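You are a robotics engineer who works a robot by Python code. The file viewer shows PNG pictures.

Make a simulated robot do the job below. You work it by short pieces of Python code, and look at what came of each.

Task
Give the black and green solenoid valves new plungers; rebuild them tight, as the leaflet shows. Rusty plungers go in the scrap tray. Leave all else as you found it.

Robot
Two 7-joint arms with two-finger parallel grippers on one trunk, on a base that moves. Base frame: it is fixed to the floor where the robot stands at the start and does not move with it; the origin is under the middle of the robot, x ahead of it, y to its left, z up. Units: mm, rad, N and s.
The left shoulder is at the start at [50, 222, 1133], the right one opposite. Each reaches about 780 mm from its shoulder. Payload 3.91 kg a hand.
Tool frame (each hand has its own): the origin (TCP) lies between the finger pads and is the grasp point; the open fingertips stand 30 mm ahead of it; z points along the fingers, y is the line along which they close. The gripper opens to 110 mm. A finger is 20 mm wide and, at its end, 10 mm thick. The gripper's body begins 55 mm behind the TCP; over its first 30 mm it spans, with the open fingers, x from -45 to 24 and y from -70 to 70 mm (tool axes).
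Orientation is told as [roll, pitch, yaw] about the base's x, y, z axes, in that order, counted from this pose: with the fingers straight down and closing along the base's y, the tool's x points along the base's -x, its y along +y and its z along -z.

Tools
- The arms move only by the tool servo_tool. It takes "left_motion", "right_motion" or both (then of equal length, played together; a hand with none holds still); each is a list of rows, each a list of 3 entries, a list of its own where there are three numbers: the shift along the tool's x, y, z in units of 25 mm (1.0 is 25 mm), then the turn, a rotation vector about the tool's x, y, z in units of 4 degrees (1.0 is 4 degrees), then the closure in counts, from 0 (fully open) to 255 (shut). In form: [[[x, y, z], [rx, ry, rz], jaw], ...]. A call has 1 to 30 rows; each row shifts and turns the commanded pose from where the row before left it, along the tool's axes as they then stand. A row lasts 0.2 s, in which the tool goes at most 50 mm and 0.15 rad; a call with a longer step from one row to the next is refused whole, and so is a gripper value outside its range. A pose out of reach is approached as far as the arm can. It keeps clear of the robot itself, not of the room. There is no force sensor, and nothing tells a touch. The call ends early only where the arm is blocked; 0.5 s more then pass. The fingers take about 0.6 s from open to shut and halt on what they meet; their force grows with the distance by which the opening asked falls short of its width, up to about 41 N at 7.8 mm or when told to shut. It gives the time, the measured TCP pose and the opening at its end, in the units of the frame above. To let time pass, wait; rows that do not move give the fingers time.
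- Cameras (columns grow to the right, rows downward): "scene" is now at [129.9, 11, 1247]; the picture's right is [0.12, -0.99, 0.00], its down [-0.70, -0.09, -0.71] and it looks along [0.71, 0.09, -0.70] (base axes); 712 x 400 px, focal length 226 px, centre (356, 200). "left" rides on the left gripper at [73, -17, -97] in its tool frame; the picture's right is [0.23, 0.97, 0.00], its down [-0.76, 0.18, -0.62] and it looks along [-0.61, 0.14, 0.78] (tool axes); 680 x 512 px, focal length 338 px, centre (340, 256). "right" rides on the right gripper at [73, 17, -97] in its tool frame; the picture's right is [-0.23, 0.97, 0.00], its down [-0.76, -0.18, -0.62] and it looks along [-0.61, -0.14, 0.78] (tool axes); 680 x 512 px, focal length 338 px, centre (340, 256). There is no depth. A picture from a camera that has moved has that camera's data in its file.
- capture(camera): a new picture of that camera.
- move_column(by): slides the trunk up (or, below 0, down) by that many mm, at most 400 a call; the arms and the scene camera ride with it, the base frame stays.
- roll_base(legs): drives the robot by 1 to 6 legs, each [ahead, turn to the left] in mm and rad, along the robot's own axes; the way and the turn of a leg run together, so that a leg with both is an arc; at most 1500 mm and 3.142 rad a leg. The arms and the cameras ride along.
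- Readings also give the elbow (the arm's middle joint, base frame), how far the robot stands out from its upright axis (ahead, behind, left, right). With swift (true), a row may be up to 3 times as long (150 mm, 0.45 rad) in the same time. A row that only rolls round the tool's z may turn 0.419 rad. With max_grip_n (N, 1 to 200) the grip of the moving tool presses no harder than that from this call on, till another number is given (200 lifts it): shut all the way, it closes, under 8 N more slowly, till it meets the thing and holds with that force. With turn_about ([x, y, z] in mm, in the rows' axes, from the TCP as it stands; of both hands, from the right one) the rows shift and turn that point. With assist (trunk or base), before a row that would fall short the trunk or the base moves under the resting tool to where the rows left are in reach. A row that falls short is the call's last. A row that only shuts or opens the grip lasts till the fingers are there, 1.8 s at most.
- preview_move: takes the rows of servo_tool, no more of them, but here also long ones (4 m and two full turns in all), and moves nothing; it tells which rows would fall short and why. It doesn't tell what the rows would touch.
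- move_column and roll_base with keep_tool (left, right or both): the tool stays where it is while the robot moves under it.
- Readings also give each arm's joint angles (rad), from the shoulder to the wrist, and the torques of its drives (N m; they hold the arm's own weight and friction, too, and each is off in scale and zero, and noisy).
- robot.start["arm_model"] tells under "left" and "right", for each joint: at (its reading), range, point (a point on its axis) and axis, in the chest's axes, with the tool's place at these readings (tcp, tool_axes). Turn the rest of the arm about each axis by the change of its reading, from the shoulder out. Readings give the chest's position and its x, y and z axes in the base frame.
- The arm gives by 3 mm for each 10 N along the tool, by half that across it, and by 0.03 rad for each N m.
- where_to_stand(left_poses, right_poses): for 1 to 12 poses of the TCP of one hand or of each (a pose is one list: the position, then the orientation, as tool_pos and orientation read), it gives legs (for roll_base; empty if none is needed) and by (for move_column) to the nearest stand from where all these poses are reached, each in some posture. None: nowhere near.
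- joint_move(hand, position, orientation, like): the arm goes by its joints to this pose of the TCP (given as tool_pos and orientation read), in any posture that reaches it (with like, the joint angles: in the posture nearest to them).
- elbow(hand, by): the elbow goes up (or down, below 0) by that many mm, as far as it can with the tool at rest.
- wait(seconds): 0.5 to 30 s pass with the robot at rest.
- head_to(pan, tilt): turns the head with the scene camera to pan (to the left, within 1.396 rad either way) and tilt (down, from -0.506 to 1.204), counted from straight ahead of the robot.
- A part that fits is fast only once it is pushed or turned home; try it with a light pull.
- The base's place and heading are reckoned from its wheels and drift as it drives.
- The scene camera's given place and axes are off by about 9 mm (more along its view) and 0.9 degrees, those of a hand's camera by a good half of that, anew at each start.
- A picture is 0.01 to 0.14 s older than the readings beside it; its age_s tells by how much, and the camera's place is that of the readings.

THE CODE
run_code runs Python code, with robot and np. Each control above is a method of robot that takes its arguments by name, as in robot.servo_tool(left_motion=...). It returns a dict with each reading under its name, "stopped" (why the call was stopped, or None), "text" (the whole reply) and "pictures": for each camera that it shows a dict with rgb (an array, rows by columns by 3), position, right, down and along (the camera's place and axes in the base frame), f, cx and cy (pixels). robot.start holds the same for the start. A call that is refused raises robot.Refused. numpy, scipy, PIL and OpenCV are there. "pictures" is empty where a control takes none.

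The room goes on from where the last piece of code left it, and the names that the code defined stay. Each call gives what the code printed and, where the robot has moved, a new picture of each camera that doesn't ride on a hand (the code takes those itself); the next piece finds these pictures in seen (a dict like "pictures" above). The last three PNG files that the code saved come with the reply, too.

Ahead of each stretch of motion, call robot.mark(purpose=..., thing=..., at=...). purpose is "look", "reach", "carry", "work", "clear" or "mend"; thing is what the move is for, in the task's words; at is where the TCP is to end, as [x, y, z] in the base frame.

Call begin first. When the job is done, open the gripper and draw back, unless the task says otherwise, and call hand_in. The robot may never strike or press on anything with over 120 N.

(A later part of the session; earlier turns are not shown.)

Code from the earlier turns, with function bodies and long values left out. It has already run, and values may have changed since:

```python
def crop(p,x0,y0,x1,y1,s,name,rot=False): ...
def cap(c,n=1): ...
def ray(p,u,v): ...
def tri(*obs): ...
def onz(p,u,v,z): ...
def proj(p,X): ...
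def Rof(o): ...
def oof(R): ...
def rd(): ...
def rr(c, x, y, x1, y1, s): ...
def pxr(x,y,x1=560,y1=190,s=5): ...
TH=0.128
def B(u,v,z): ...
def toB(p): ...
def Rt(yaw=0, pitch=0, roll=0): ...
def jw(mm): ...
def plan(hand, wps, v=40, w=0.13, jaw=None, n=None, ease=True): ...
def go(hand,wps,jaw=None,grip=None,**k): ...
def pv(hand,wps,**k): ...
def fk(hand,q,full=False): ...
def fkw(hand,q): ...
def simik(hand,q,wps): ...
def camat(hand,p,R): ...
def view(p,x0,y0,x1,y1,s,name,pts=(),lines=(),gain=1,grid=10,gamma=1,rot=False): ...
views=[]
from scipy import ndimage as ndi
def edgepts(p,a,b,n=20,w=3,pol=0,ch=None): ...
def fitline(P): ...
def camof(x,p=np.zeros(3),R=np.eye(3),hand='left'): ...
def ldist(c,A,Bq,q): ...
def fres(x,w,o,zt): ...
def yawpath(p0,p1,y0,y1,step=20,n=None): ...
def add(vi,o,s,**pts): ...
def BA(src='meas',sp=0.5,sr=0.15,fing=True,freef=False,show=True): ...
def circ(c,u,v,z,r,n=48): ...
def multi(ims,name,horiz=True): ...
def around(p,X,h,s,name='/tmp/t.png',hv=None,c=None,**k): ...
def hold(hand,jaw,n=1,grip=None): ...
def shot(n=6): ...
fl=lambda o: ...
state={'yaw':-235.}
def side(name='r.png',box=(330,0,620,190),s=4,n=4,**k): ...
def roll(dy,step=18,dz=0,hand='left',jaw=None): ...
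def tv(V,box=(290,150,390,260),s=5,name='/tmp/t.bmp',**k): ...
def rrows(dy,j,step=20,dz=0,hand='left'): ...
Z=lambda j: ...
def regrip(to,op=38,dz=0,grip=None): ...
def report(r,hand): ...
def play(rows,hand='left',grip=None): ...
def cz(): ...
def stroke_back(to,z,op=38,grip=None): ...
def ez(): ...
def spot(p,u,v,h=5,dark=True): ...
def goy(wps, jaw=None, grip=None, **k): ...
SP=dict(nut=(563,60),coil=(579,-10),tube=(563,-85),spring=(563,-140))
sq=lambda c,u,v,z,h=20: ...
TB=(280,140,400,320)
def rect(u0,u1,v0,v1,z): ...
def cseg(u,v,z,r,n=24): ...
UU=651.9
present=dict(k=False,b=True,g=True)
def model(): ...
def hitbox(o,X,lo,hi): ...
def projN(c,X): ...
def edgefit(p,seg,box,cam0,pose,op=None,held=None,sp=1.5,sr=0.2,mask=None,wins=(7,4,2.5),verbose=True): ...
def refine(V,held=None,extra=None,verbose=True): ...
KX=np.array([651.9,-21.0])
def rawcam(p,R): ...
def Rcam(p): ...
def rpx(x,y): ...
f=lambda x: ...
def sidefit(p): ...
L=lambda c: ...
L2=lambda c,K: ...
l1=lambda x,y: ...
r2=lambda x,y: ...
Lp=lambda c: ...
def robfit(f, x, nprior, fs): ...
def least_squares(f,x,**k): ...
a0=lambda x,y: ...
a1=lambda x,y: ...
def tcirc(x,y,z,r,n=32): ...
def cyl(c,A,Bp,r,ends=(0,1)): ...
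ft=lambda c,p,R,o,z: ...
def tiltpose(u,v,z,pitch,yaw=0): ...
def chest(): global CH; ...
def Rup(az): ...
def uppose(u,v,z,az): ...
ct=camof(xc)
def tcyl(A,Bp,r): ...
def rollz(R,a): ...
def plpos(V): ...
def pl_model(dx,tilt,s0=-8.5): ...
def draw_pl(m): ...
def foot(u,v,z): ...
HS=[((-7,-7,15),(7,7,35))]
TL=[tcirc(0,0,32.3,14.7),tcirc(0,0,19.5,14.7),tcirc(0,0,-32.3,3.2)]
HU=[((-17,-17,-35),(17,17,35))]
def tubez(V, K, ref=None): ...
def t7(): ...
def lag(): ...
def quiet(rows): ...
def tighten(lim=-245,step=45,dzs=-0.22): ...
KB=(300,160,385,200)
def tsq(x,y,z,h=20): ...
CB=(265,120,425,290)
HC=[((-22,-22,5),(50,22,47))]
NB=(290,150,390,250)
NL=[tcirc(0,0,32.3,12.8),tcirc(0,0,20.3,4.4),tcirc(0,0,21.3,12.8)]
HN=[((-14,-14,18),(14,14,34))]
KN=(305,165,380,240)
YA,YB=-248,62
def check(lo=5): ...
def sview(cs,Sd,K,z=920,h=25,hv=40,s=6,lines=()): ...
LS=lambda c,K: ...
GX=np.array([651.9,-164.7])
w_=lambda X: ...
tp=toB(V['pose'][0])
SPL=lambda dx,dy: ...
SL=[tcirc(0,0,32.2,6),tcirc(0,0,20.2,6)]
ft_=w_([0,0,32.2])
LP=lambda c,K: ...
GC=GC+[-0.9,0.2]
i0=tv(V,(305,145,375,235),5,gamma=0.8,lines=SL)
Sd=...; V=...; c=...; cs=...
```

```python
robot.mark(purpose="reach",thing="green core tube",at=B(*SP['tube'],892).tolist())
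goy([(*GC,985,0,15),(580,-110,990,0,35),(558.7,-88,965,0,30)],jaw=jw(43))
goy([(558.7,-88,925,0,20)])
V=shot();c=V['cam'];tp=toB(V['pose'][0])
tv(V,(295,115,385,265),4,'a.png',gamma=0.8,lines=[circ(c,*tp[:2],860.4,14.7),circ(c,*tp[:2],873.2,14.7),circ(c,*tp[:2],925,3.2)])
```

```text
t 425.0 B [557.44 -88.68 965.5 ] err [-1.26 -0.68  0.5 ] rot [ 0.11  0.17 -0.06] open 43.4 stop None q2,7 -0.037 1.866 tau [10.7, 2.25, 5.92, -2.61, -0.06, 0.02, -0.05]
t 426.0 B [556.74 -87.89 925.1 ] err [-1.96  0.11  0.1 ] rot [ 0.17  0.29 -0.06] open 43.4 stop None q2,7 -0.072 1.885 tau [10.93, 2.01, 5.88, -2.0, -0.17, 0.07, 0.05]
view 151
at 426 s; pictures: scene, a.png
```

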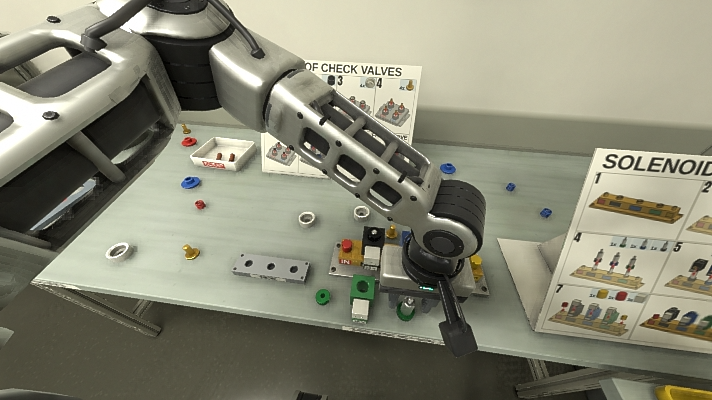

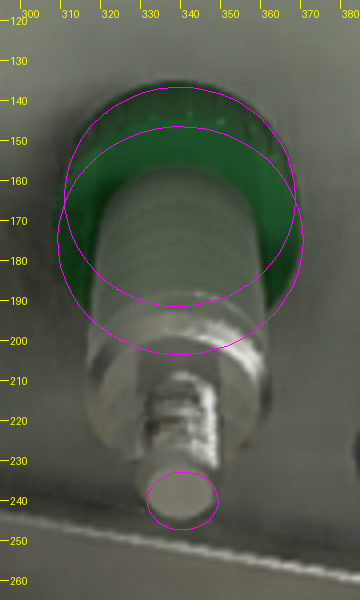

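```python
goy([(558.1,-88.2,902,0,12),(558.1,-88.2,893.2,0,4)])
hold('left',255,grip=200);check(20);V=shot();i0=tv(V,TB,3,lines=TL)
robot.mark(purpose="carry",thing="green core tube",at=B(*GX,930).tolist())
goy([(558.1,-88.2,960,0,25),(580,-110,993,15,35),(*GC,991,55,35),(*GC,973,62,10)]);check(20)
V=shot();c=refine(V,held=HU);Sd=cap('right',6);cs=sidefit(Sd);ft_=w_([0,0,32.3]);print(ft_)
multi([i0,tv(V,(295,120,385,230),5,gamma=0.8,lines=[circ(c,*GX,897,10),circ(c,*GX,922,6.3)]+TL[:1]),sview(cs,Sd,GX,930,22,30,9,lines=[circ(cs,*GX,935,6),circ(cs,*ft_,14.7)])],'a.png')
```

```text
t 427.4 B [555.48 -88.23 892.8 ] err [-2.62 -0.03 -0.4 ] rot [ 0.11  0.29 -0.06] open 43.4 stop None q2,7 -0.098 1.908 tau [10.85, 1.87, 5.88, -1.63, -0.12, 0.0, 0.03]
t 428.0 B [555.48 -88.23 892.8 ] err [-2.62 -0.03 -0.4 ] rot [ 0.11  0.29 -0.06] open 29.0 stop None q2,7 -0.098 1.908 tau [11.01, 1.89, 6.12, -1.4, -0.07, 0.03, 0.02]
view 152
t 431.1 B [ 653.07 -164.31  973.6 ] err [-0.23 -0.31  0.6 ] rot [0.13 0.25 0.28] open 29.0 stop None q2,7 -0.272 2.548 tau [12.85, 4.03, 5.88, -3.15, -0.18, 0.12, 0.06]
view 153
  fit n 90 med 0.16 out 13 TCP [ 652.38 -164.74  973.11] true-cmd [-0.92 -0.74  0.11] true-meas [-0.68 -0.43 -0.49] rot [0.08 0.19 0.22]
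  fit n 272 med 0.28 out 40 TCP [ 425.13 -396.01 1191.53] [ 652.28 -164.7   940.81]
at 431 s; pictures: scene, a.png
```

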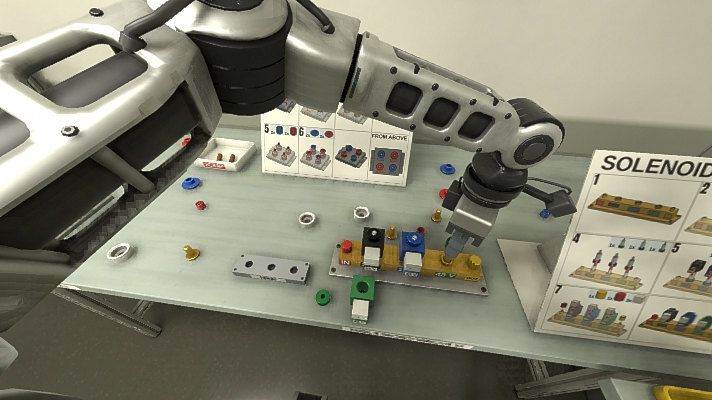

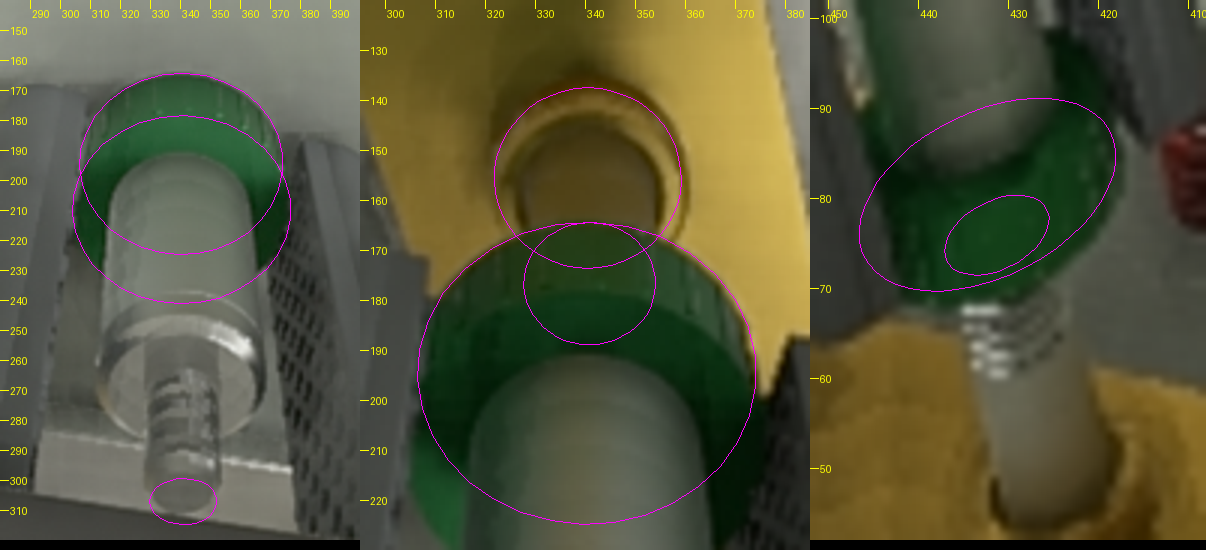

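```python
GC=GC+[-0.6,-0.1]
goy([(*GC,950,62,5)]);V=shot();c=refine(V,held=HU);ims=[tv(V,TB,2,lines=TL)]
if ez()<1.5:
    goy([(*GC,933,62,5),(*GC,927.8,62,2.5)]);V=shot();c=refine(V,held=HU);ims.append(tv(V,TB,2,lines=TL));print(tubez(V,GX))
    if V['pose'][0][2]<931.8:
        robot.mark(purpose="work",thing="green core tube",at=B(*GX,929).tolist())
        play(rrows(-310,255,dz=-0.3));V=shot();c=refine(V,held=HU);ims.append(tv(V,TB,2,lines=TL));print(tubez(V,GX))
multi(ims,'a.png')
```

```text
t 432.5 B [ 650.97 -165.75  949.4 ] err [-1.73 -1.65 -0.6 ] rot [0.13 0.25 0.17] open 29.0 stop None q2,7 -0.283 2.555 tau [12.67, 2.51, 6.02, -3.33, -0.12, 0.0, -0.03]
view 154
  fit n 85 med 0.24 out 17 TCP [ 651.3  -164.58  948.19] true-cmd [-1.4  -0.48 -1.81] true-meas [ 0.34  1.17 -1.21] rot [0.12 0.15 0.13]
t 434.1 B [ 651.64 -165.23  933.3 ] err [-1.06 -1.13  5.5 ] rot [0.01 0.26 0.17] open 28.9 stop None q2,7 -0.29 2.56 tau [9.07, 2.2, 3.3, -2.05, -0.18, -0.21, -0.03]
view 155
  fit n 81 med 0.31 out 14 TCP [ 651.46 -164.65  931.58] true-cmd [-1.24 -0.55  3.78] true-meas [-0.18  0.59 -1.72] rot [0.04 0.21 0.22]
(np.float64(190.95), 911.97)
yaw -248 t 437.9 B [ 651.08 -165.67  929.8 ] err [-1.62 -1.57  2.3 ] rot [-0.43 -0.3   0.13] open 28.9 stop None q2,7 -0.232 -2.801 tau [9.8, 0.83, 4.69, -0.51, 0.21, -0.23, -0.01]
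view 156
  fit n 98 med 0.4 out 7 TCP [ 652.54 -165.54  929.06] true-cmd [-0.16 -1.44  1.56] true-meas [ 1.47  0.13 -0.74] rot [-0.05 -0.01  0.06]
(np.float64(190.95), 907.55)
at 438 s; pictures: scene, a.png
```

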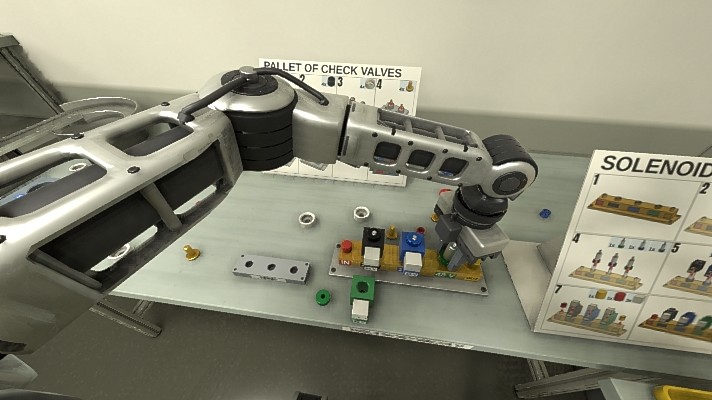

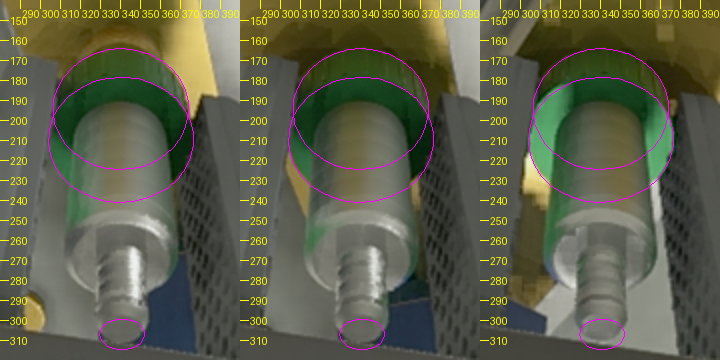

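```python
GC=GC+[0.2,0.3];ims=[];hit=False
for zg in (930.0,928.8):
    robot.mark(purpose="work",thing="green core tube",at=B(*GX,zg-2).tolist())
    stroke_back(YB,zg,op=41);check(20)
    quiet(rrows(-310,255,dz=-1.7));V=shot();c=refine(V,held=HU);ims.append(tv(V,TB,2,lines=TL));print(tubez(V,GX))
    if abs(t7())>0.2: hit=True;break
if not hit:
    robot.mark(purpose="work",thing="green core tube",at=B(*GX,925).tolist())
    stroke_back(YB,927.0,op=41);check(20)
    quiet(rrows(-120,255,dz=-0.6))
    while state['yaw']>-225 and abs(t7())<0.17 and lag()<0.75: quiet(rrows(-20,255,dz=-0.1))
V=shot();c=refine(V,held=HU);print(tubez(V,GX));ims.append(tv(V,TB,2,lines=TL))
multi(ims,'a.png')
```

```text
yaw 62 t 442.3 B [ 651.92 -165.37  931.3 ] err [-0.78 -1.27  1.3 ] rot [0.13 0.13 0.51] open 28.8 stop None q2,7 -0.298 2.56 tau [12.47, 2.78, 5.77, -2.77, 0.07, -0.14, -0.09]
yaw -248 tau7 -0.06 lag 0.01 ez 0.9 open 28.8 None
view 157
  fit n 99 med 0.35 out 9 TCP [ 652.77 -165.91  927.49] true-cmd [ 0.07 -1.81 -0.81] true-meas [ 0.56 -0.4  -1.71] rot [0.11 0.02 0.01]
(np.float64(192.95), 906.9)
yaw 62 t 450.8 B [ 651.88 -164.96  929.6 ] err [-0.82 -0.86  0.8 ] rot [-0.07  0.1   0.28] open 28.6 stop None q2,7 -0.293 2.562 tau [12.39, 2.77, 5.72, -2.6, 0.07, -0.18, -0.06]
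yaw -248 tau7 -0.09 lag 0.19 ez 0.2 open 28.6 None
view 158
  fit n 98 med 0.31 out 9 TCP [ 652.53 -165.31  926.38] true-cmd [-0.17 -1.21 -0.72] true-meas [ 0.47 -0.93 -0.92] rot [0.13 0.12 0.1 ]
(np.float64(190.95), 905.37)
yaw 62 t 459.1 B [ 652.57 -165.86  927.6 ] err [-0.13 -1.76  0.6 ] rot [0.13 0.12 0.05] open 28.8 stop None q2,7 -0.293 2.564 tau [11.94, 2.88, 5.38, -2.47, -0.03, -0.15, -0.04]
yaw -58 tau7 -0.05 lag -0.04 ez -0.6 open 28.7 None
yaw -78 tau7 -0.26 lag 0.71 ez -0.9 open 28.8 None
view 159
  fit n 91 med 0.22 out 4 TCP [ 651.89 -164.53  925.17] true-cmd [-0.81 -0.43 -1.13] true-meas [-0.3   0.37 -0.23] rot [ 0.04 -0.18  0.55]
(np.float64(190.05), 904.68)
at 462 s; pictures: scene, a.png
```

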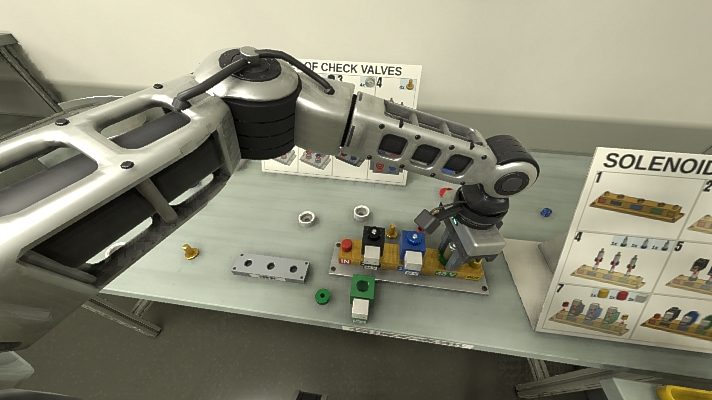

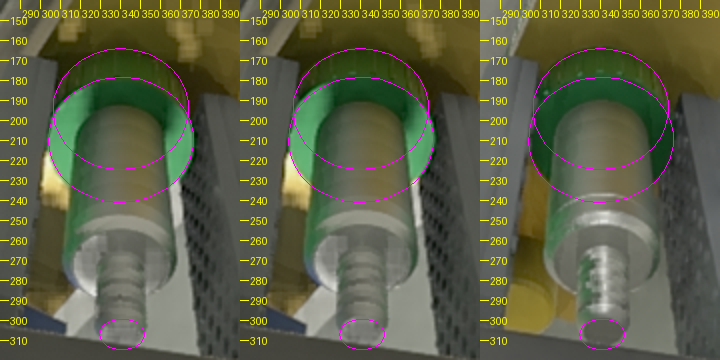

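```python
ims=[tv(views[-1],KB,7,gamma=0.5)]
for k in range(4):
    quiet([[[0,0,0],[0,0,6/4],255]]);ims.append(tv(shot(),KB,7,gamma=0.5))
multi(ims,'a.png',horiz=False)
```

```text
yaw -84 tau7 -0.32 lag 0.41 ez -0.9 open 28.4 None
view 160
yaw -90 tau7 -0.33 lag 0.79 ez -0.9 open 28.4 None
view 161
yaw -96 tau7 -0.39 lag 0.83 ez -0.9 open 28.4 None
view 162
yaw -102 tau7 -0.61 lag 1.33 ez -1.0 open 28.7 None
view 163
at 464 s; pictures: scene, a.png
```

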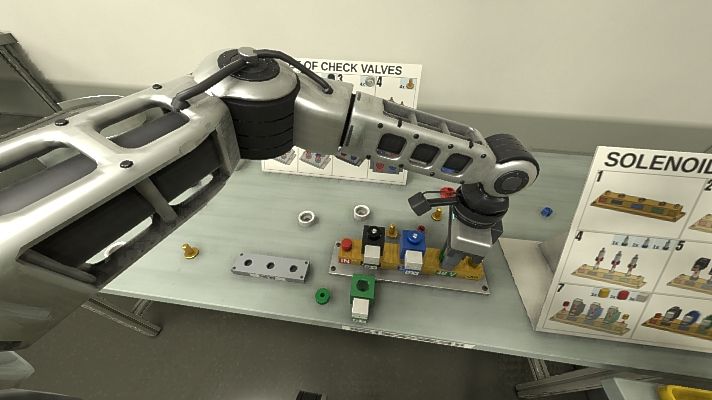

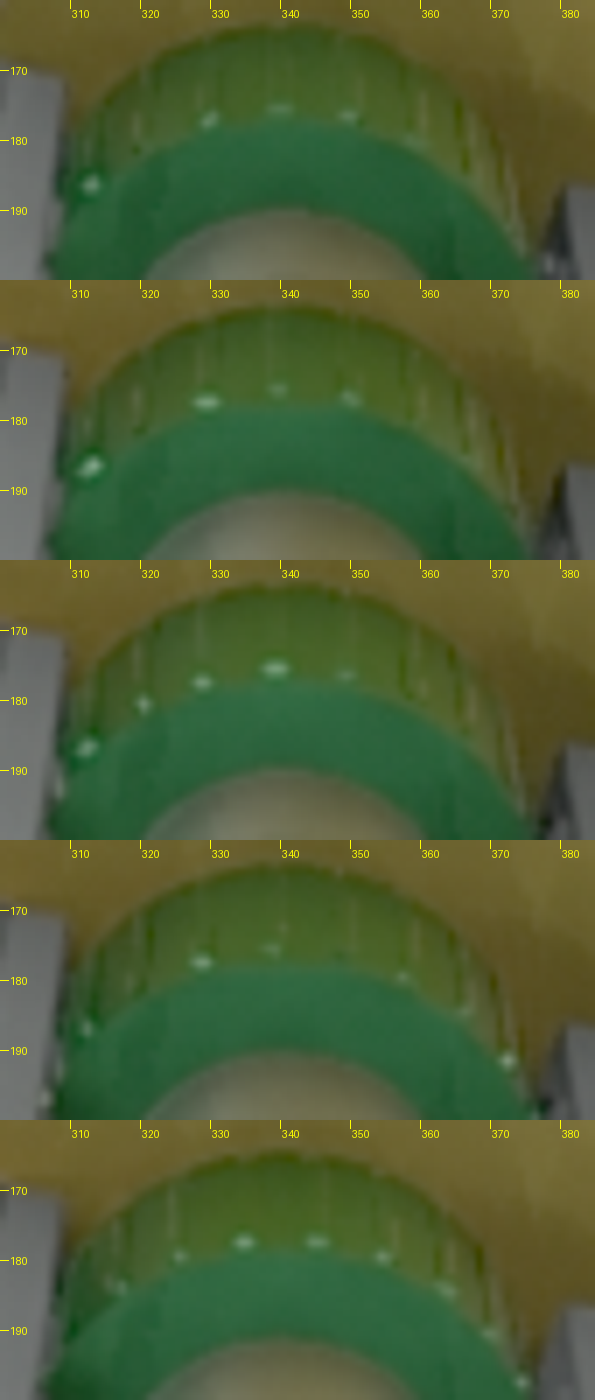

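```python
def unwrap(V,zt=25,r=14.7):
    # brightness round the held collar against the angle in the room (by the hand's measured turn)
    yaw=np.degrees(oof(V['tR'])[2]-TH);an=np.arange(-50,50.1,0.25);g=V['rgb'].mean(2)
    row=tubez(V,KX)[0];dx=-(row-191)/2.2;out=0
    for z in np.arange(zt-3,zt+3.1,1):
        q=np.array([proj(ct,np.array([dx+r*np.cos(np.radians(a)),r*np.sin(np.radians(a)),z])) for a in an-13]);out=out+ndi.map_coordinates(g,[q[:,1]-.5,q[:,0]-.5],order=3)
    out=out-ndi.gaussian_filter1d(out,30);return yaw,an,out
for ids in ([87,88,89,90],[159,160,161,162,163]):
    U=[unwrap(views[i]) for i in ids]
    for a,b in zip(U,U[1:]):
        sh=np.arange(-44,20);cc=[np.dot(a[2][60:-60],b[2][60+s:len(b[2])-60+s]) for s in sh]
        print(ids[0],'hand turned',round(a[0]-b[0],1),'pattern slid',-sh[np.argmax(cc)]*0.25)
```

```text
87 hand turned 6.2 pattern slid 5.0
87 hand turned 6.4 pattern slid 6.75
87 hand turned 5.1 pattern slid 5.0
159 hand turned 6.3 pattern slid 0.25
159 hand turned 5.6 pattern slid 0.5
159 hand turned 6.0 pattern slid 0.5
159 hand turned 5.5 pattern slid 5.75
at 464 s; pictures: none, as the robot has not moved
```

```python
quiet([[[0,0,-4/25],[0,0,-1/4],255]]);assert ez()<-2
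robot.mark(purpose="clear",thing="green core tube",at=B(*GC,1000).tolist())
play([[[0,0,2/25],[0,0,0],jw(42)]]+Z(jw(42)))
robot.mark(purpose="reach",thing="green coil",at=B(578,-10,905).tolist())
goy([(*GC,1000,-80,25),(590,-60,1003,-20,35),(578.5,-10,985,0,30),(578.5,-10,945,0,25)])
V=shot();c=V['cam'];tp=toB(V['pose'][0])
tv(V,(260,70,420,240),3,'a.png',lines=[sq(c,*tp[:2],897.5),circ(c,*tp[:2],897.5,11)])
```

```text
yaw -101 tau7 -0.10 lag 0.33 ez -5.0 open 28.7 None
yaw -101 t 465.3 B [ 651.72 -164.64  928.1 ] err [-0.98 -0.54 -0.2 ] rot [ 0.11 -0.02  0.33] open 41.7 stop None q2,7 -0.25 -0.241 tau [12.26, 1.45, 5.9, -2.19, -0.11, -0.06, -0.05]
t 468.9 B [576.73 -10.91 944.2 ] err [-1.77 -0.91 -0.8 ] rot [-0.23  0.11  0.11] open 41.7 stop None q2,7 0.204 1.792 tau [11.35, 1.77, 5.78, -2.1, -0.02, -0.03, -0.03]
view 164
at 469 s; pictures: scene, a.png
```

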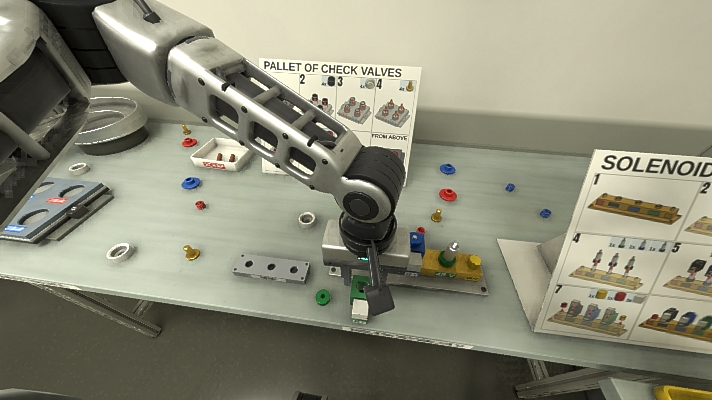

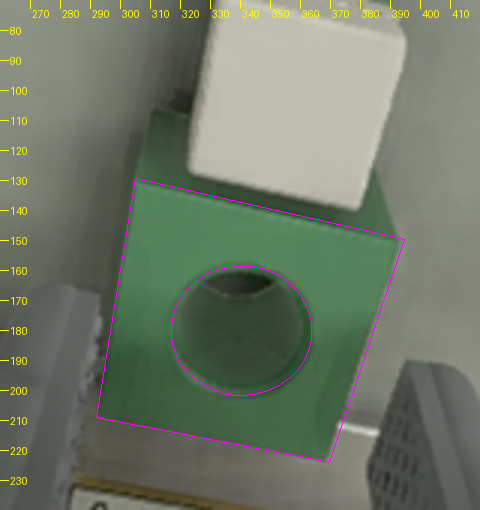

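```python
goy([(578.5,-10.3,936,0,3),(578.5,-10.3,905.5,0,14)],jaw=jw(55))
hold('left',255,grip=200);check(30)
robot.mark(purpose="carry",thing="green coil",at=B(*GX,951).tolist())
GC=np.array([GX[0]+1.5,GX[1]+0.7])
goy([(578.5,-10.3,1000,0,30),(590,-100,1019,0,35),(*GC,1019,0,25),(*GC,1008,0,6)]);check(30)
V=shot();c=refine(V,held=HC);Sd=cap('right',6);cs=sidefit(Sd)
multi([tv(V,CB,4,lines=[tsq(0,0,8),tcirc(0,0,8,11)]),sview(cs,Sd,GX,955,50,50,6,lines=[circ(cs,*GX,942,9.5),sq(cs,*toB(V['pose'][0])[:2],toB(V['pose'][0])[2]-45.3)])],'a.png')
```

```text
t 470.6 B [576.37  -9.75 904.4 ] err [-2.13  0.55 -1.1 ] rot [-0.11  0.17  0.11] open 55.0 stop None q2,7 0.173 1.829 tau [10.93, 1.39, 5.56, -1.64, -0.13, 0.08, 0.05]
t 471.6 B [576.36  -9.85 904.3 ] err [-2.14  0.45 -1.2 ] rot [-0.11  0.17  0.17] open 39.0 stop None q2,7 0.173 1.829 tau [11.56, 1.28, 5.64, -1.47, -0.1, -0.02, 0.0]
t 474.6 B [ 652.83 -163.77 1006.2 ] err [-0.57  0.23 -1.8 ] rot [-0.11  0.11  0.11] open 39.0 stop None q2,7 -0.237 1.475 tau [12.74, 2.89, 6.58, -3.28, -0.03, 0.03, 0.06]
view 165
  fit n 376 med 0.21 out 30 TCP [ 652.28 -163.98 1006.25] true-cmd [-1.12  0.02 -1.75] true-meas [-0.56 -0.2   0.05] rot [-0.03  0.08  0.17]
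  fit n 282 med 0.21 out 39 TCP [ 425.01 -395.66 1191.52]
at 475 s; pictures: scene, a.png
```

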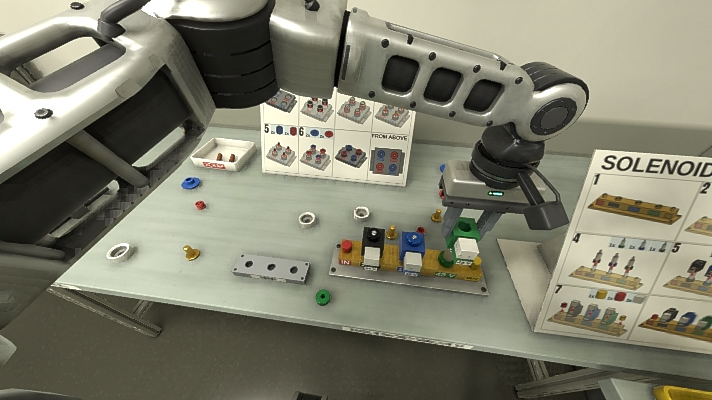

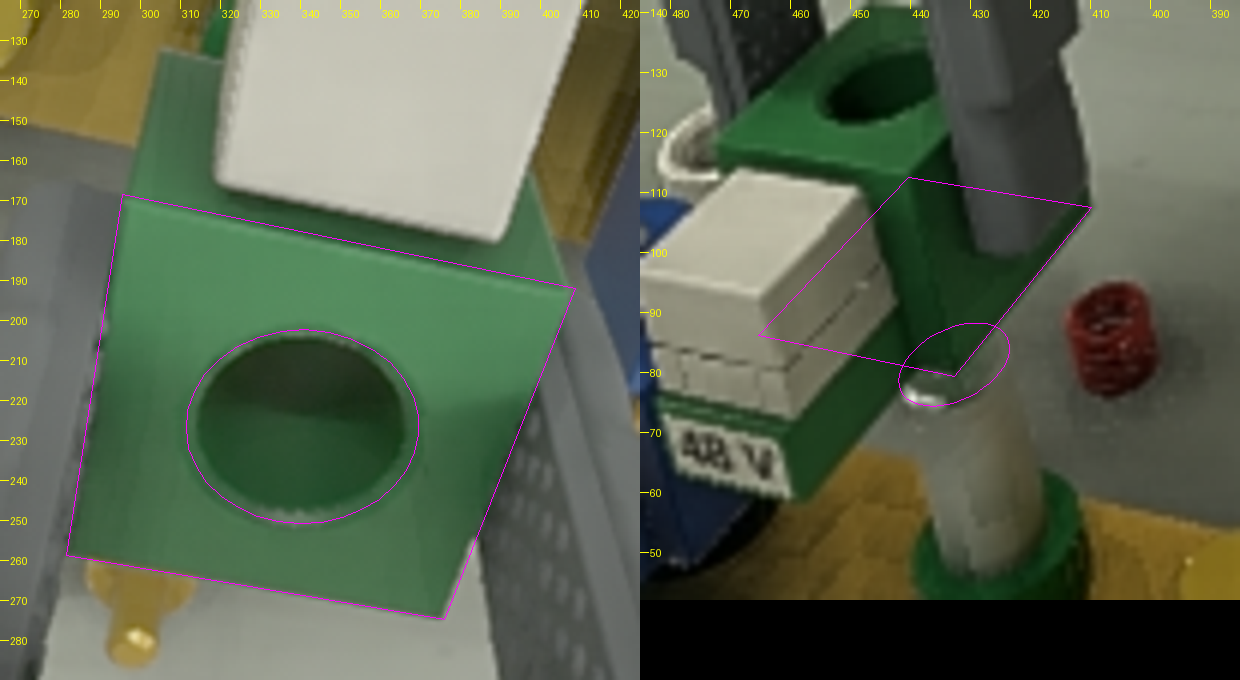

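```python
GC=GC+[-0.3,-0.6]
goy([(*GC,984,-0.1,6)])
if ez()<1.2:
    goy([(*GC,958,-0.1,9),(*GC,951.2,-0.1,3)])
V=shot();c=refine(V,held=HC)
tv(V,CB,3,'a.png',lines=[sq(c,*GX,943.3),circ(c,*GX,957.2,3.2)])
```

```text
t 476.1 B [ 651.8  -164.75  983.4 ] err [-1.3  -0.15 -0.6 ] rot [-0.11  0.17  0.21] open 39.0 stop None q2,7 -0.251 1.478 tau [13.05, 3.29, 6.45, -3.34, -0.24, 0.08, -0.01]
t 477.7 B [ 652.42 -165.44  953.2 ] err [-0.68 -0.84  2.  ] rot [-0.11  0.17  0.27] open 39.0 stop None q2,7 -0.264 1.489 tau [10.61, 1.81, 5.12, -2.67, -0.23, 0.18, -0.02]
view 166
  fit n 257 med 0.19 out 12 TCP [ 651.65 -164.81  951.43] true-cmd [-1.45 -0.21  0.23] true-meas [-0.77  0.62 -1.77] rot [-0.06  0.21  0.25]
at 478 s; pictures: scene, a.png
```

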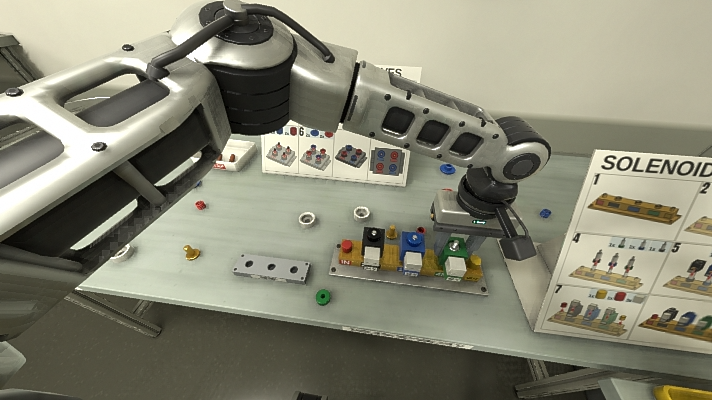

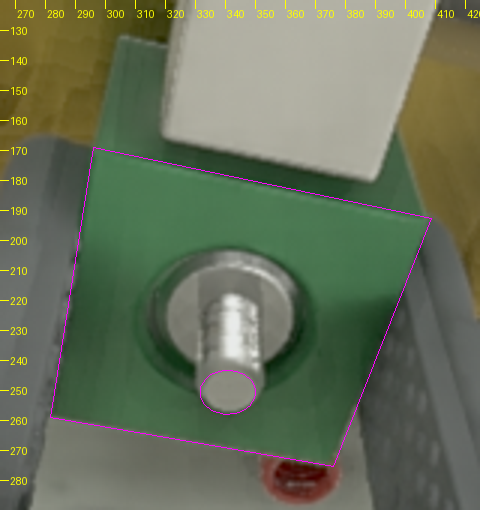

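```python
present['g']='fix'
robot.mark(purpose="clear",thing="green coil",at=B(*GC,1000).tolist())
hold('left',jw(54))
robot.mark(purpose="reach",thing="nut of the green valve",at=B(563,60,892).tolist())
goy([(*GC,1000,0,20),(585,-40,1000,0,42),(563.5,58,965,0,42),(563.5,60.3,920,0,30)])
V=shot();c=V['cam'];tp=toB(V['pose'][0])
tv(V,(295,125,385,215),5,'a.png',lines=[circ(c,*tp[:2],860.2,12.8),circ(c,*tp[:2],871.2,12.8),circ(c,*tp[:2],872.2,4.4)])
```

```text
t 478.3 B [ 651.8  -165.56  951.2 ] err [-1.3  -0.96 -0.  ] rot [-0.11  0.11  0.27] open 54.4 stop None q2,7 -0.265 1.491 tau [12.54, 2.54, 5.84, -2.5, -0.1, 0.09, 0.07]
t 481.0 B [560.63  59.12 920.3 ] err [-2.87 -1.18  0.3 ] rot [-0.23  0.17  0.17] open 54.4 stop None q2,7 0.421 1.803 tau [10.33, 0.45, 5.14, -1.09, -0.18, 0.07, 0.04]
view 167
at 481 s; pictures: scene, a.png
```

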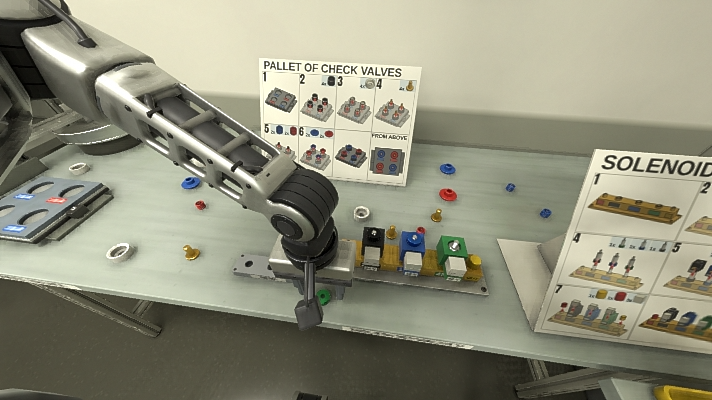

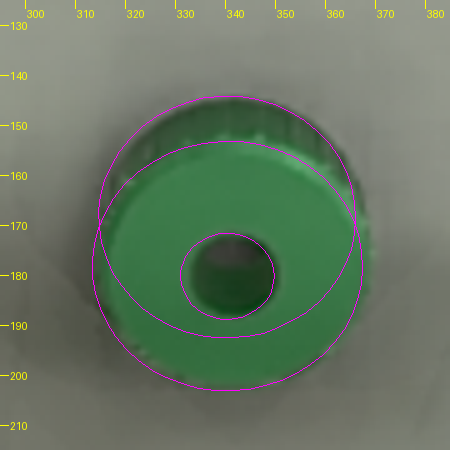

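```python
goy([(563.3,60.9,900,0,12),(563.3,60.9,892.3,0,4)],jaw=jw(40))
hold('left',255,grip=200);check(20);V=shot();i1=tv(V,NB,4,lines=NL)
robot.mark(purpose="carry",thing="nut of the green valve",at=B(*GX,981).tolist())
GC=np.array([GX[0]+1.1,GX[1]+0.6])
goy([(563.3,60.9,935,3,22),(575,10,1003,20,38),(*GC,1006,58,38),(*GC,994,62,6)]);check(20)
V=shot();c=refine(V,held=HN);Sd=cap('right',6);cs=sidefit(Sd);ft_=w_([0,0,32.3]);print(ft_)
multi([i1,tv(V,NB,5,lines=NL+[circ(c,*GX,957.2,3.2),circ(c,*GX,943.2,11)]),sview(cs,Sd,GX,958,25,28,9,lines=[circ(cs,*GX,943.3,11),circ(cs,*ft_,12.8)])],'a.png')
```

```text
t 482.3 B [562.19  60.23 893.4 ] err [-1.11 -0.67  1.1 ] rot [-0.11  0.17  0.17] open 40.1 stop None q2,7 0.393 1.834 tau [10.46, 0.54, 5.09, -0.89, -0.14, 0.0, 0.04]
t 482.9 B [562.19  60.23 893.3 ] err [-1.11 -0.67  1.  ] rot [-0.23  0.17  0.17] open 24.1 stop None q2,7 0.393 1.834 tau [10.67, 1.06, 5.2, -0.91, -0.08, 0.01, 0.0]
view 168
t 485.8 B [ 651.66 -165.84  993.1 ] err [-1.34 -1.74 -0.9 ] rot [0.19 0.35 0.11] open 24.2 stop None q2,7 -0.271 2.525 tau [12.67, 3.66, 5.7, -3.68, -0.06, -0.08, 0.02]
view 169
  fit n 134 med 0.31 out 23 TCP [ 651.62 -165.37  992.79] true-cmd [-1.38 -1.27 -1.21] true-meas [-0.04  0.47 -0.31] rot [0.13 0.12 0.11]
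  fit n 371 med 0.2 out 29 TCP [ 424.47 -395.81 1191.34] [ 651.55 -165.3   960.49]
at 486 s; pictures: scene, a.png
```

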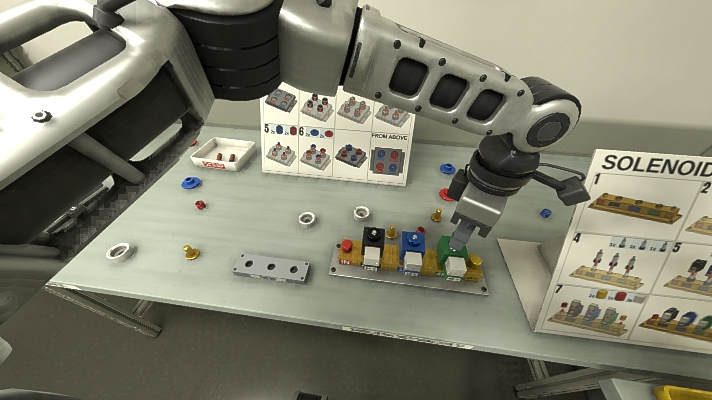

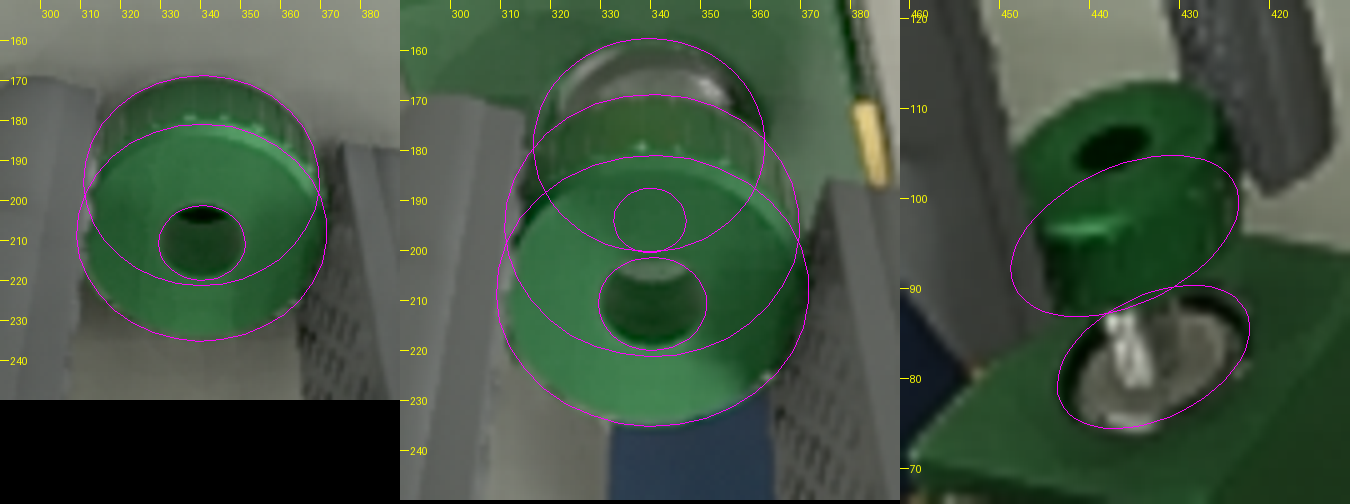

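```python
GC=GC+[0.4,0.7]
goy([(*GC,985,62,3)]);V=shot();c=refine(V,held=HN);ims=[tv(V,NB,4)]
if V['d'][2]<0.8:
    goy([(*GC,979.3,62,3)]);V=shot();c=refine(V,held=HN);ims.append(tv(V,NB,4))
    if V['pose'][0][2]<983:
        robot.mark(purpose="work",thing="nut of the green valve",at=B(*GX,980).tolist())
        play(rrows(-310,255,dz=-0.5));V=shot();c=refine(V,held=HN);ims.append(tv(V,NB,4))
multi(ims,'a.png')
```

```text
t 487.1 B [ 651.85 -165.16  984.5 ] err [-1.55 -1.76 -0.5 ] rot [0.19 0.35 0.11] open 24.2 stop None q2,7 -0.278 2.522 tau [12.26, 3.21, 5.64, -3.58, -0.15, 0.07, -0.03]
view 170
  fit n 124 med 0.36 out 23 TCP [ 651.54 -164.28  983.7 ] true-cmd [-1.86 -0.88 -1.3 ] true-meas [-0.31  0.88 -0.8 ] rot [0.14 0.15 0.07]
t 487.8 B [ 651.57 -163.41  982.4 ] err [-1.83 -0.01  3.1 ] rot [0.08 0.15 0.05] open 24.2 stop None q2,7 -0.278 2.524 tau [10.37, 2.7, 4.27, -3.3, -0.26, 0.05, -0.05]
view 171
  fit n 119 med 0.38 out 32 TCP [ 651.26 -164.18  980.61] true-cmd [-2.14 -0.78  1.31] true-meas [-0.31 -0.77 -1.79] rot [0.08 0.07 0.01]
yaw -248 t 491.6 B [ 651.79 -164.85  980.2 ] err [-1.61 -1.45  1.4 ] rot [-0.06  0.16  0.19] open 24.2 stop None q2,7 -0.218 -2.805 tau [10.6, 1.15, 5.44, -1.33, -0.17, 0.04, -0.05]
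view 172
  fit n 138 med 0.31 out 15 TCP [ 652.27 -164.74  980.85] true-cmd [-1.13 -1.34  2.05] true-meas [0.48 0.11 0.65] rot [0.07 0.1  0.15]
at 492 s; pictures: scene, a.png
```

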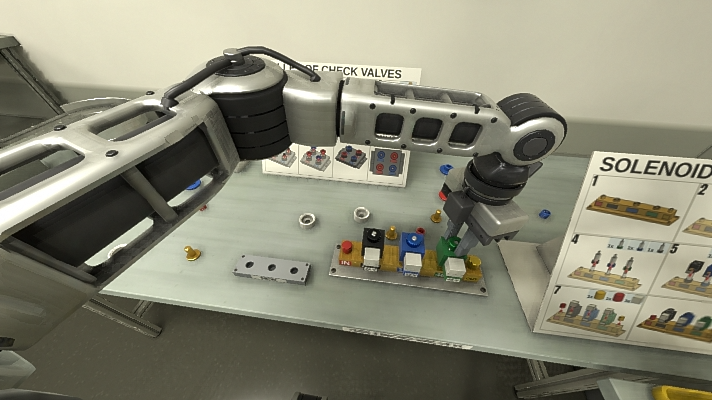

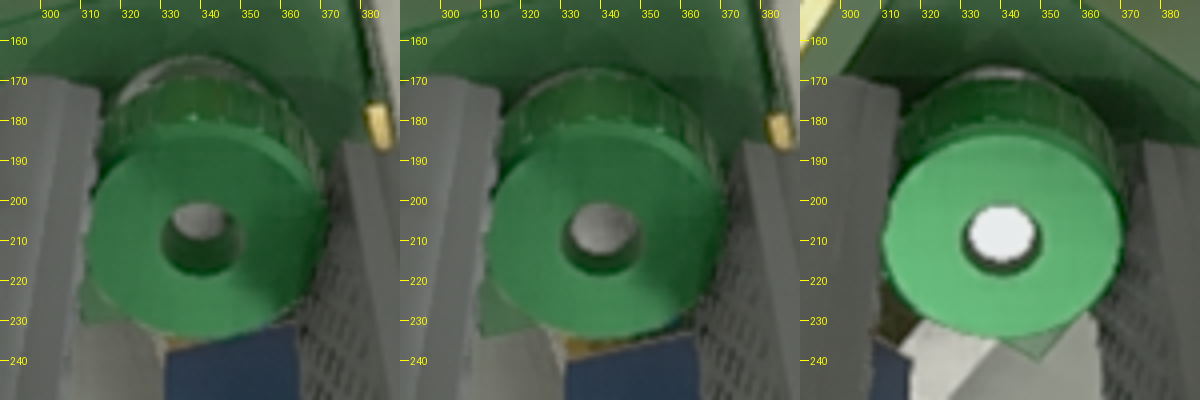

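```python
ims=[];hit=False
for zg in (979.8,978.7,977.6):
    robot.mark(purpose="work",thing="nut of the green valve",at=B(*GX,zg-1.6).tolist())
    stroke_back(YB,zg,op=38);check(20)
    quiet(rrows(-310,255,dz=-1.4));V=shot(3);ims.append(tv(V,NB,3))
    if abs(t7())>0.2: hit=True;break
if not hit:
    robot.mark(purpose="work",thing="nut of the green valve",at=B(*GX,975.5).tolist())
    stroke_back(YB,976.8,op=38);check(20)
    quiet(rrows(-170,255,dz=-0.6))
    while state['yaw']>-215 and abs(t7())<0.17: quiet(rrows(-16,255))
V=shot();ims.append(tv(V,NB,3));ids=[len(views)-1]
for k in range(4):
    quiet([[[0,0,0],[0,0,6/4],255]]);shot();ids.append(len(views)-1)
def unwrap2(V,zt=26,r=12.8):
    yaw=np.degrees(oof(V['tR'])[2]-TH);an=np.arange(-50,50.1,0.25);g=V['rgb'].mean(2);out=0
    for z in np.arange(zt-3,zt+3.1,1):
        q=np.array([proj(ct,np.array([r*np.cos(np.radians(a)),r*np.sin(np.radians(a)),z])) for a in an-13]);out=out+ndi.map_coordinates(g,[q[:,1]-.5,q[:,0]-.5],order=3)
    return yaw,an,out-ndi.gaussian_filter1d(out,30)
def slips(ids):
    U=[unwrap2(views[i]) for i in ids]
    for a,b in zip(U,U[1:]):
        sh=np.arange(-44,20);cc=[np.dot(a[2][60:-60],b[2][60+s:len(b[2])-60+s]) for s in sh]
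        print('hand turned',round((a[0]-b[0])%360,1),'pattern slid',-sh[np.argmax(cc)]*0.25)
slips(ids);print('black nut');slips([104,105,106,107]);ims.append(tv(views[-1],NB,3))
multi(ims,'a.png')
```

```text
yaw 62 t 496.4 B [ 651.99 -164.07  978.5 ] err [-1.41 -0.67 -1.3 ] rot [0.13 0.13 0.34] open 24.5 stop None q2,7 -0.274 2.538 tau [12.07, 3.79, 5.86, -3.35, -0.11, -0.03, -0.03]
yaw -248 tau7 -0.08 lag 0.07 ez 0.3 open 24.5 None
view 173
yaw 62 t 504.9 B [ 652.76 -163.56  979.1 ] err [-0.64 -0.16  0.4 ] rot [0.21 0.15 0.4 ] open 24.5 stop None q2,7 -0.274 2.541 tau [12.11, 3.28, 5.63, -3.13, -0.08, 0.0, -0.03]
yaw -248 tau7 -0.05 lag 0.19 ez 0.5 open 24.5 None
view 174
yaw 62 t 513.4 B [ 651.91 -163.15  977.  ] err [-1.49  0.25 -0.6 ] rot [0.18 0.23 0.45] open 24.1 stop None q2,7 -0.271 2.548 tau [11.92, 3.43, 5.62, -2.68, -0.05, -0.02, -0.03]
yaw -248 tau7 -0.01 lag -0.04 ez 0.4 open 24.1 None
view 175
yaw 62 t 522.0 B [ 652.62 -163.85  975.9 ] err [-0.78 -0.45 -0.9 ] rot [ 0.05 -0.03  0.34] open 24.6 stop None q2,7 -0.267 2.553 tau [12.42, 3.18, 6.0, -2.96, -0.18, 0.0, -0.04]
yaw -108 tau7 -0.01 lag -0.00 ez 0.2 open 24.4 None
yaw -124 tau7 -0.04 lag 0.07 ez 0.1 open 24.4 None
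yaw -140 tau7 -0.13 lag -0.03 ez 0.1 open 24.4 None
yaw -156 tau7 -0.26 lag 0.44 ez -0.4 open 24.2 None
view 176
yaw -162 tau7 -0.31 lag 0.54 ez -0.5 open 24.2 None
view 177
yaw -168 tau7 -0.39 lag 0.87 ez -0.5 open 24.2 None
view 178
yaw -174 tau7 -0.46 lag 0.85 ez -0.5 open 24.4 None
view 179
yaw -180 tau7 -0.54 lag 1.07 ez -0.5 open 24.5 None
view 180
hand turned 5.9 pattern slid 0.25
hand turned 5.7 pattern slid 0.75
hand turned 6.0 pattern slid 1.75
hand turned 5.8 pattern slid 2.0
black nut
hand turned 5.5 pattern slid 6.0
hand turned 6.5 pattern slid 6.5
hand turned 6.0 pattern slid 5.5
at 529 s; pictures: scene, a.png
```

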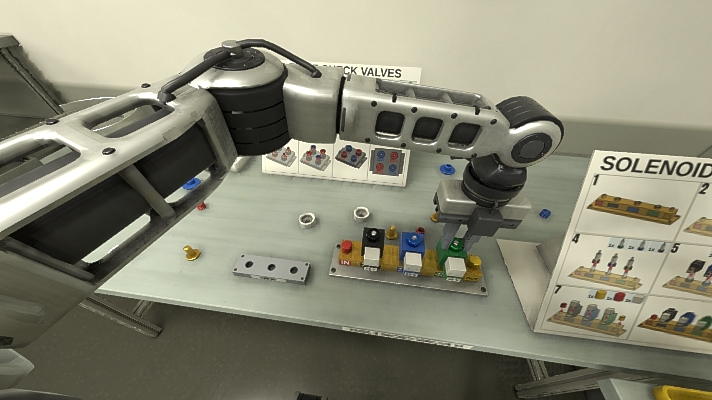

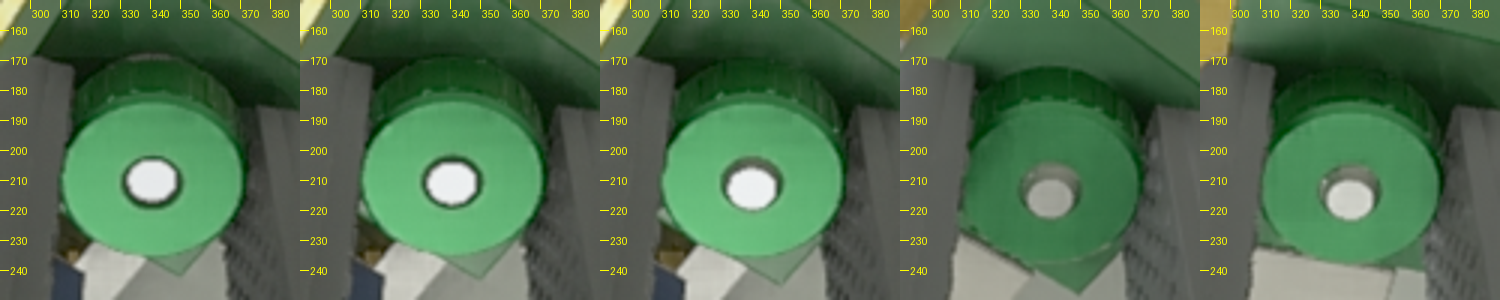

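```python
ids=[len(views)-1]
for k in range(3):
    quiet([[[0,0,0],[0,0,6/4],255]]);shot();ids.append(len(views)-1)
slips(ids)
multi([tv(views[i],KN,4,gamma=0.6) for i in ids],'a.png')
```

```text
yaw -186 tau7 -0.43 lag 1.11 ez -0.4 open 24.9 None
view 181
yaw -192 tau7 -0.30 lag 0.68 ez -0.4 open 24.7 None
view 182
yaw -198 tau7 -0.18 lag 0.72 ez -1.3 open 24.1 None
view 183
hand turned 6.0 pattern slid 5.5
hand turned 6.4 pattern slid 6.25
hand turned 6.0 pattern slid 5.5
at 530 s; pictures: scene, a.png
```

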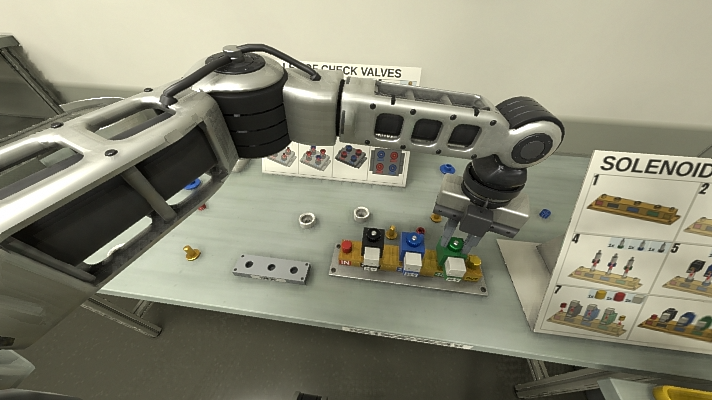

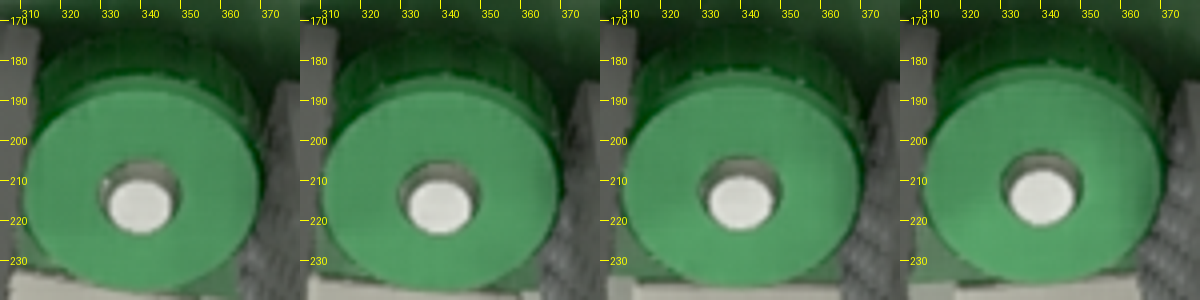

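```python
quiet([[[0,0,-3/25],[0,0,-1/4],255]]);assert ez()<-2
robot.mark(purpose="clear",thing="nut of the green valve",at=B(600,20,1085).tolist())
play([[[0,0,1/25],[0,0,0],jw(44)]]+Z(jw(44)))
path=[(*GC,1005,-197,14),(630,-90,1065,-185,35),(600,20,1085,-170,35)]
rows,p_,R_,j_=plan('left',[(B(*a[:3]),Rt(a[3]),a[4]) for a in path],w=0.145)
for k,rw in enumerate(rows): rw[2]=jw(44) if k<3 else 0.
print(robot.preview_move(left_motion=rows)['text'])
play(rows)
V=shot();Sd=cap('right',8);cs=sidefit(Sd);S3=cap('scene',8)
L3=lambda c:sum([[sq(c,UU,v,943.3),circ(c,UU,v,957.2,3.2),circ(c,UU,v,954.5,12.5)] for v in (-21,-92.65,-164.7)],[])
view(Sd,330,0,620,135,5,'a.png',rot=True,grid=0,gamma=0.8)
view(Sd,380,40,580,125,7,'b.png',rot=True,grid=0,gamma=0.8,lines=L3(cs))
view(S3,0,90,600,350,2,'c.png',grid=0)
```

```text
yaw -197 tau7 0.08 lag -0.28 ez -4.3 open 24.1 None
yaw -197 t 531.5 B [ 651.4 -164.7  976.8] err [-2.  -1.3 -1.4] rot [-0.09  0.09 -0.05] open 43.5 stop None q2,7 -0.216 -1.915 tau [12.4, 0.77, 6.47, -1.59, -0.1, -0.03, 0.04]
every row is in reach
yaw -170 t 534.0 B [ 598.6    20.36 1085.6 ] err [-1.4   0.36  0.6 ] rot [-0.27 -0.11  0.18] open 109.6 stop None q2,7 0.419 -1.328 tau [11.44, 0.96, 5.91, -3.24, -0.03, -0.1, -0.05]
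view 184
  fit n 379 med 0.22 out 35 TCP [ 424.49 -395.56 1191.31]
at 534 s; pictures: scene, a.png, b.png, c.png
```

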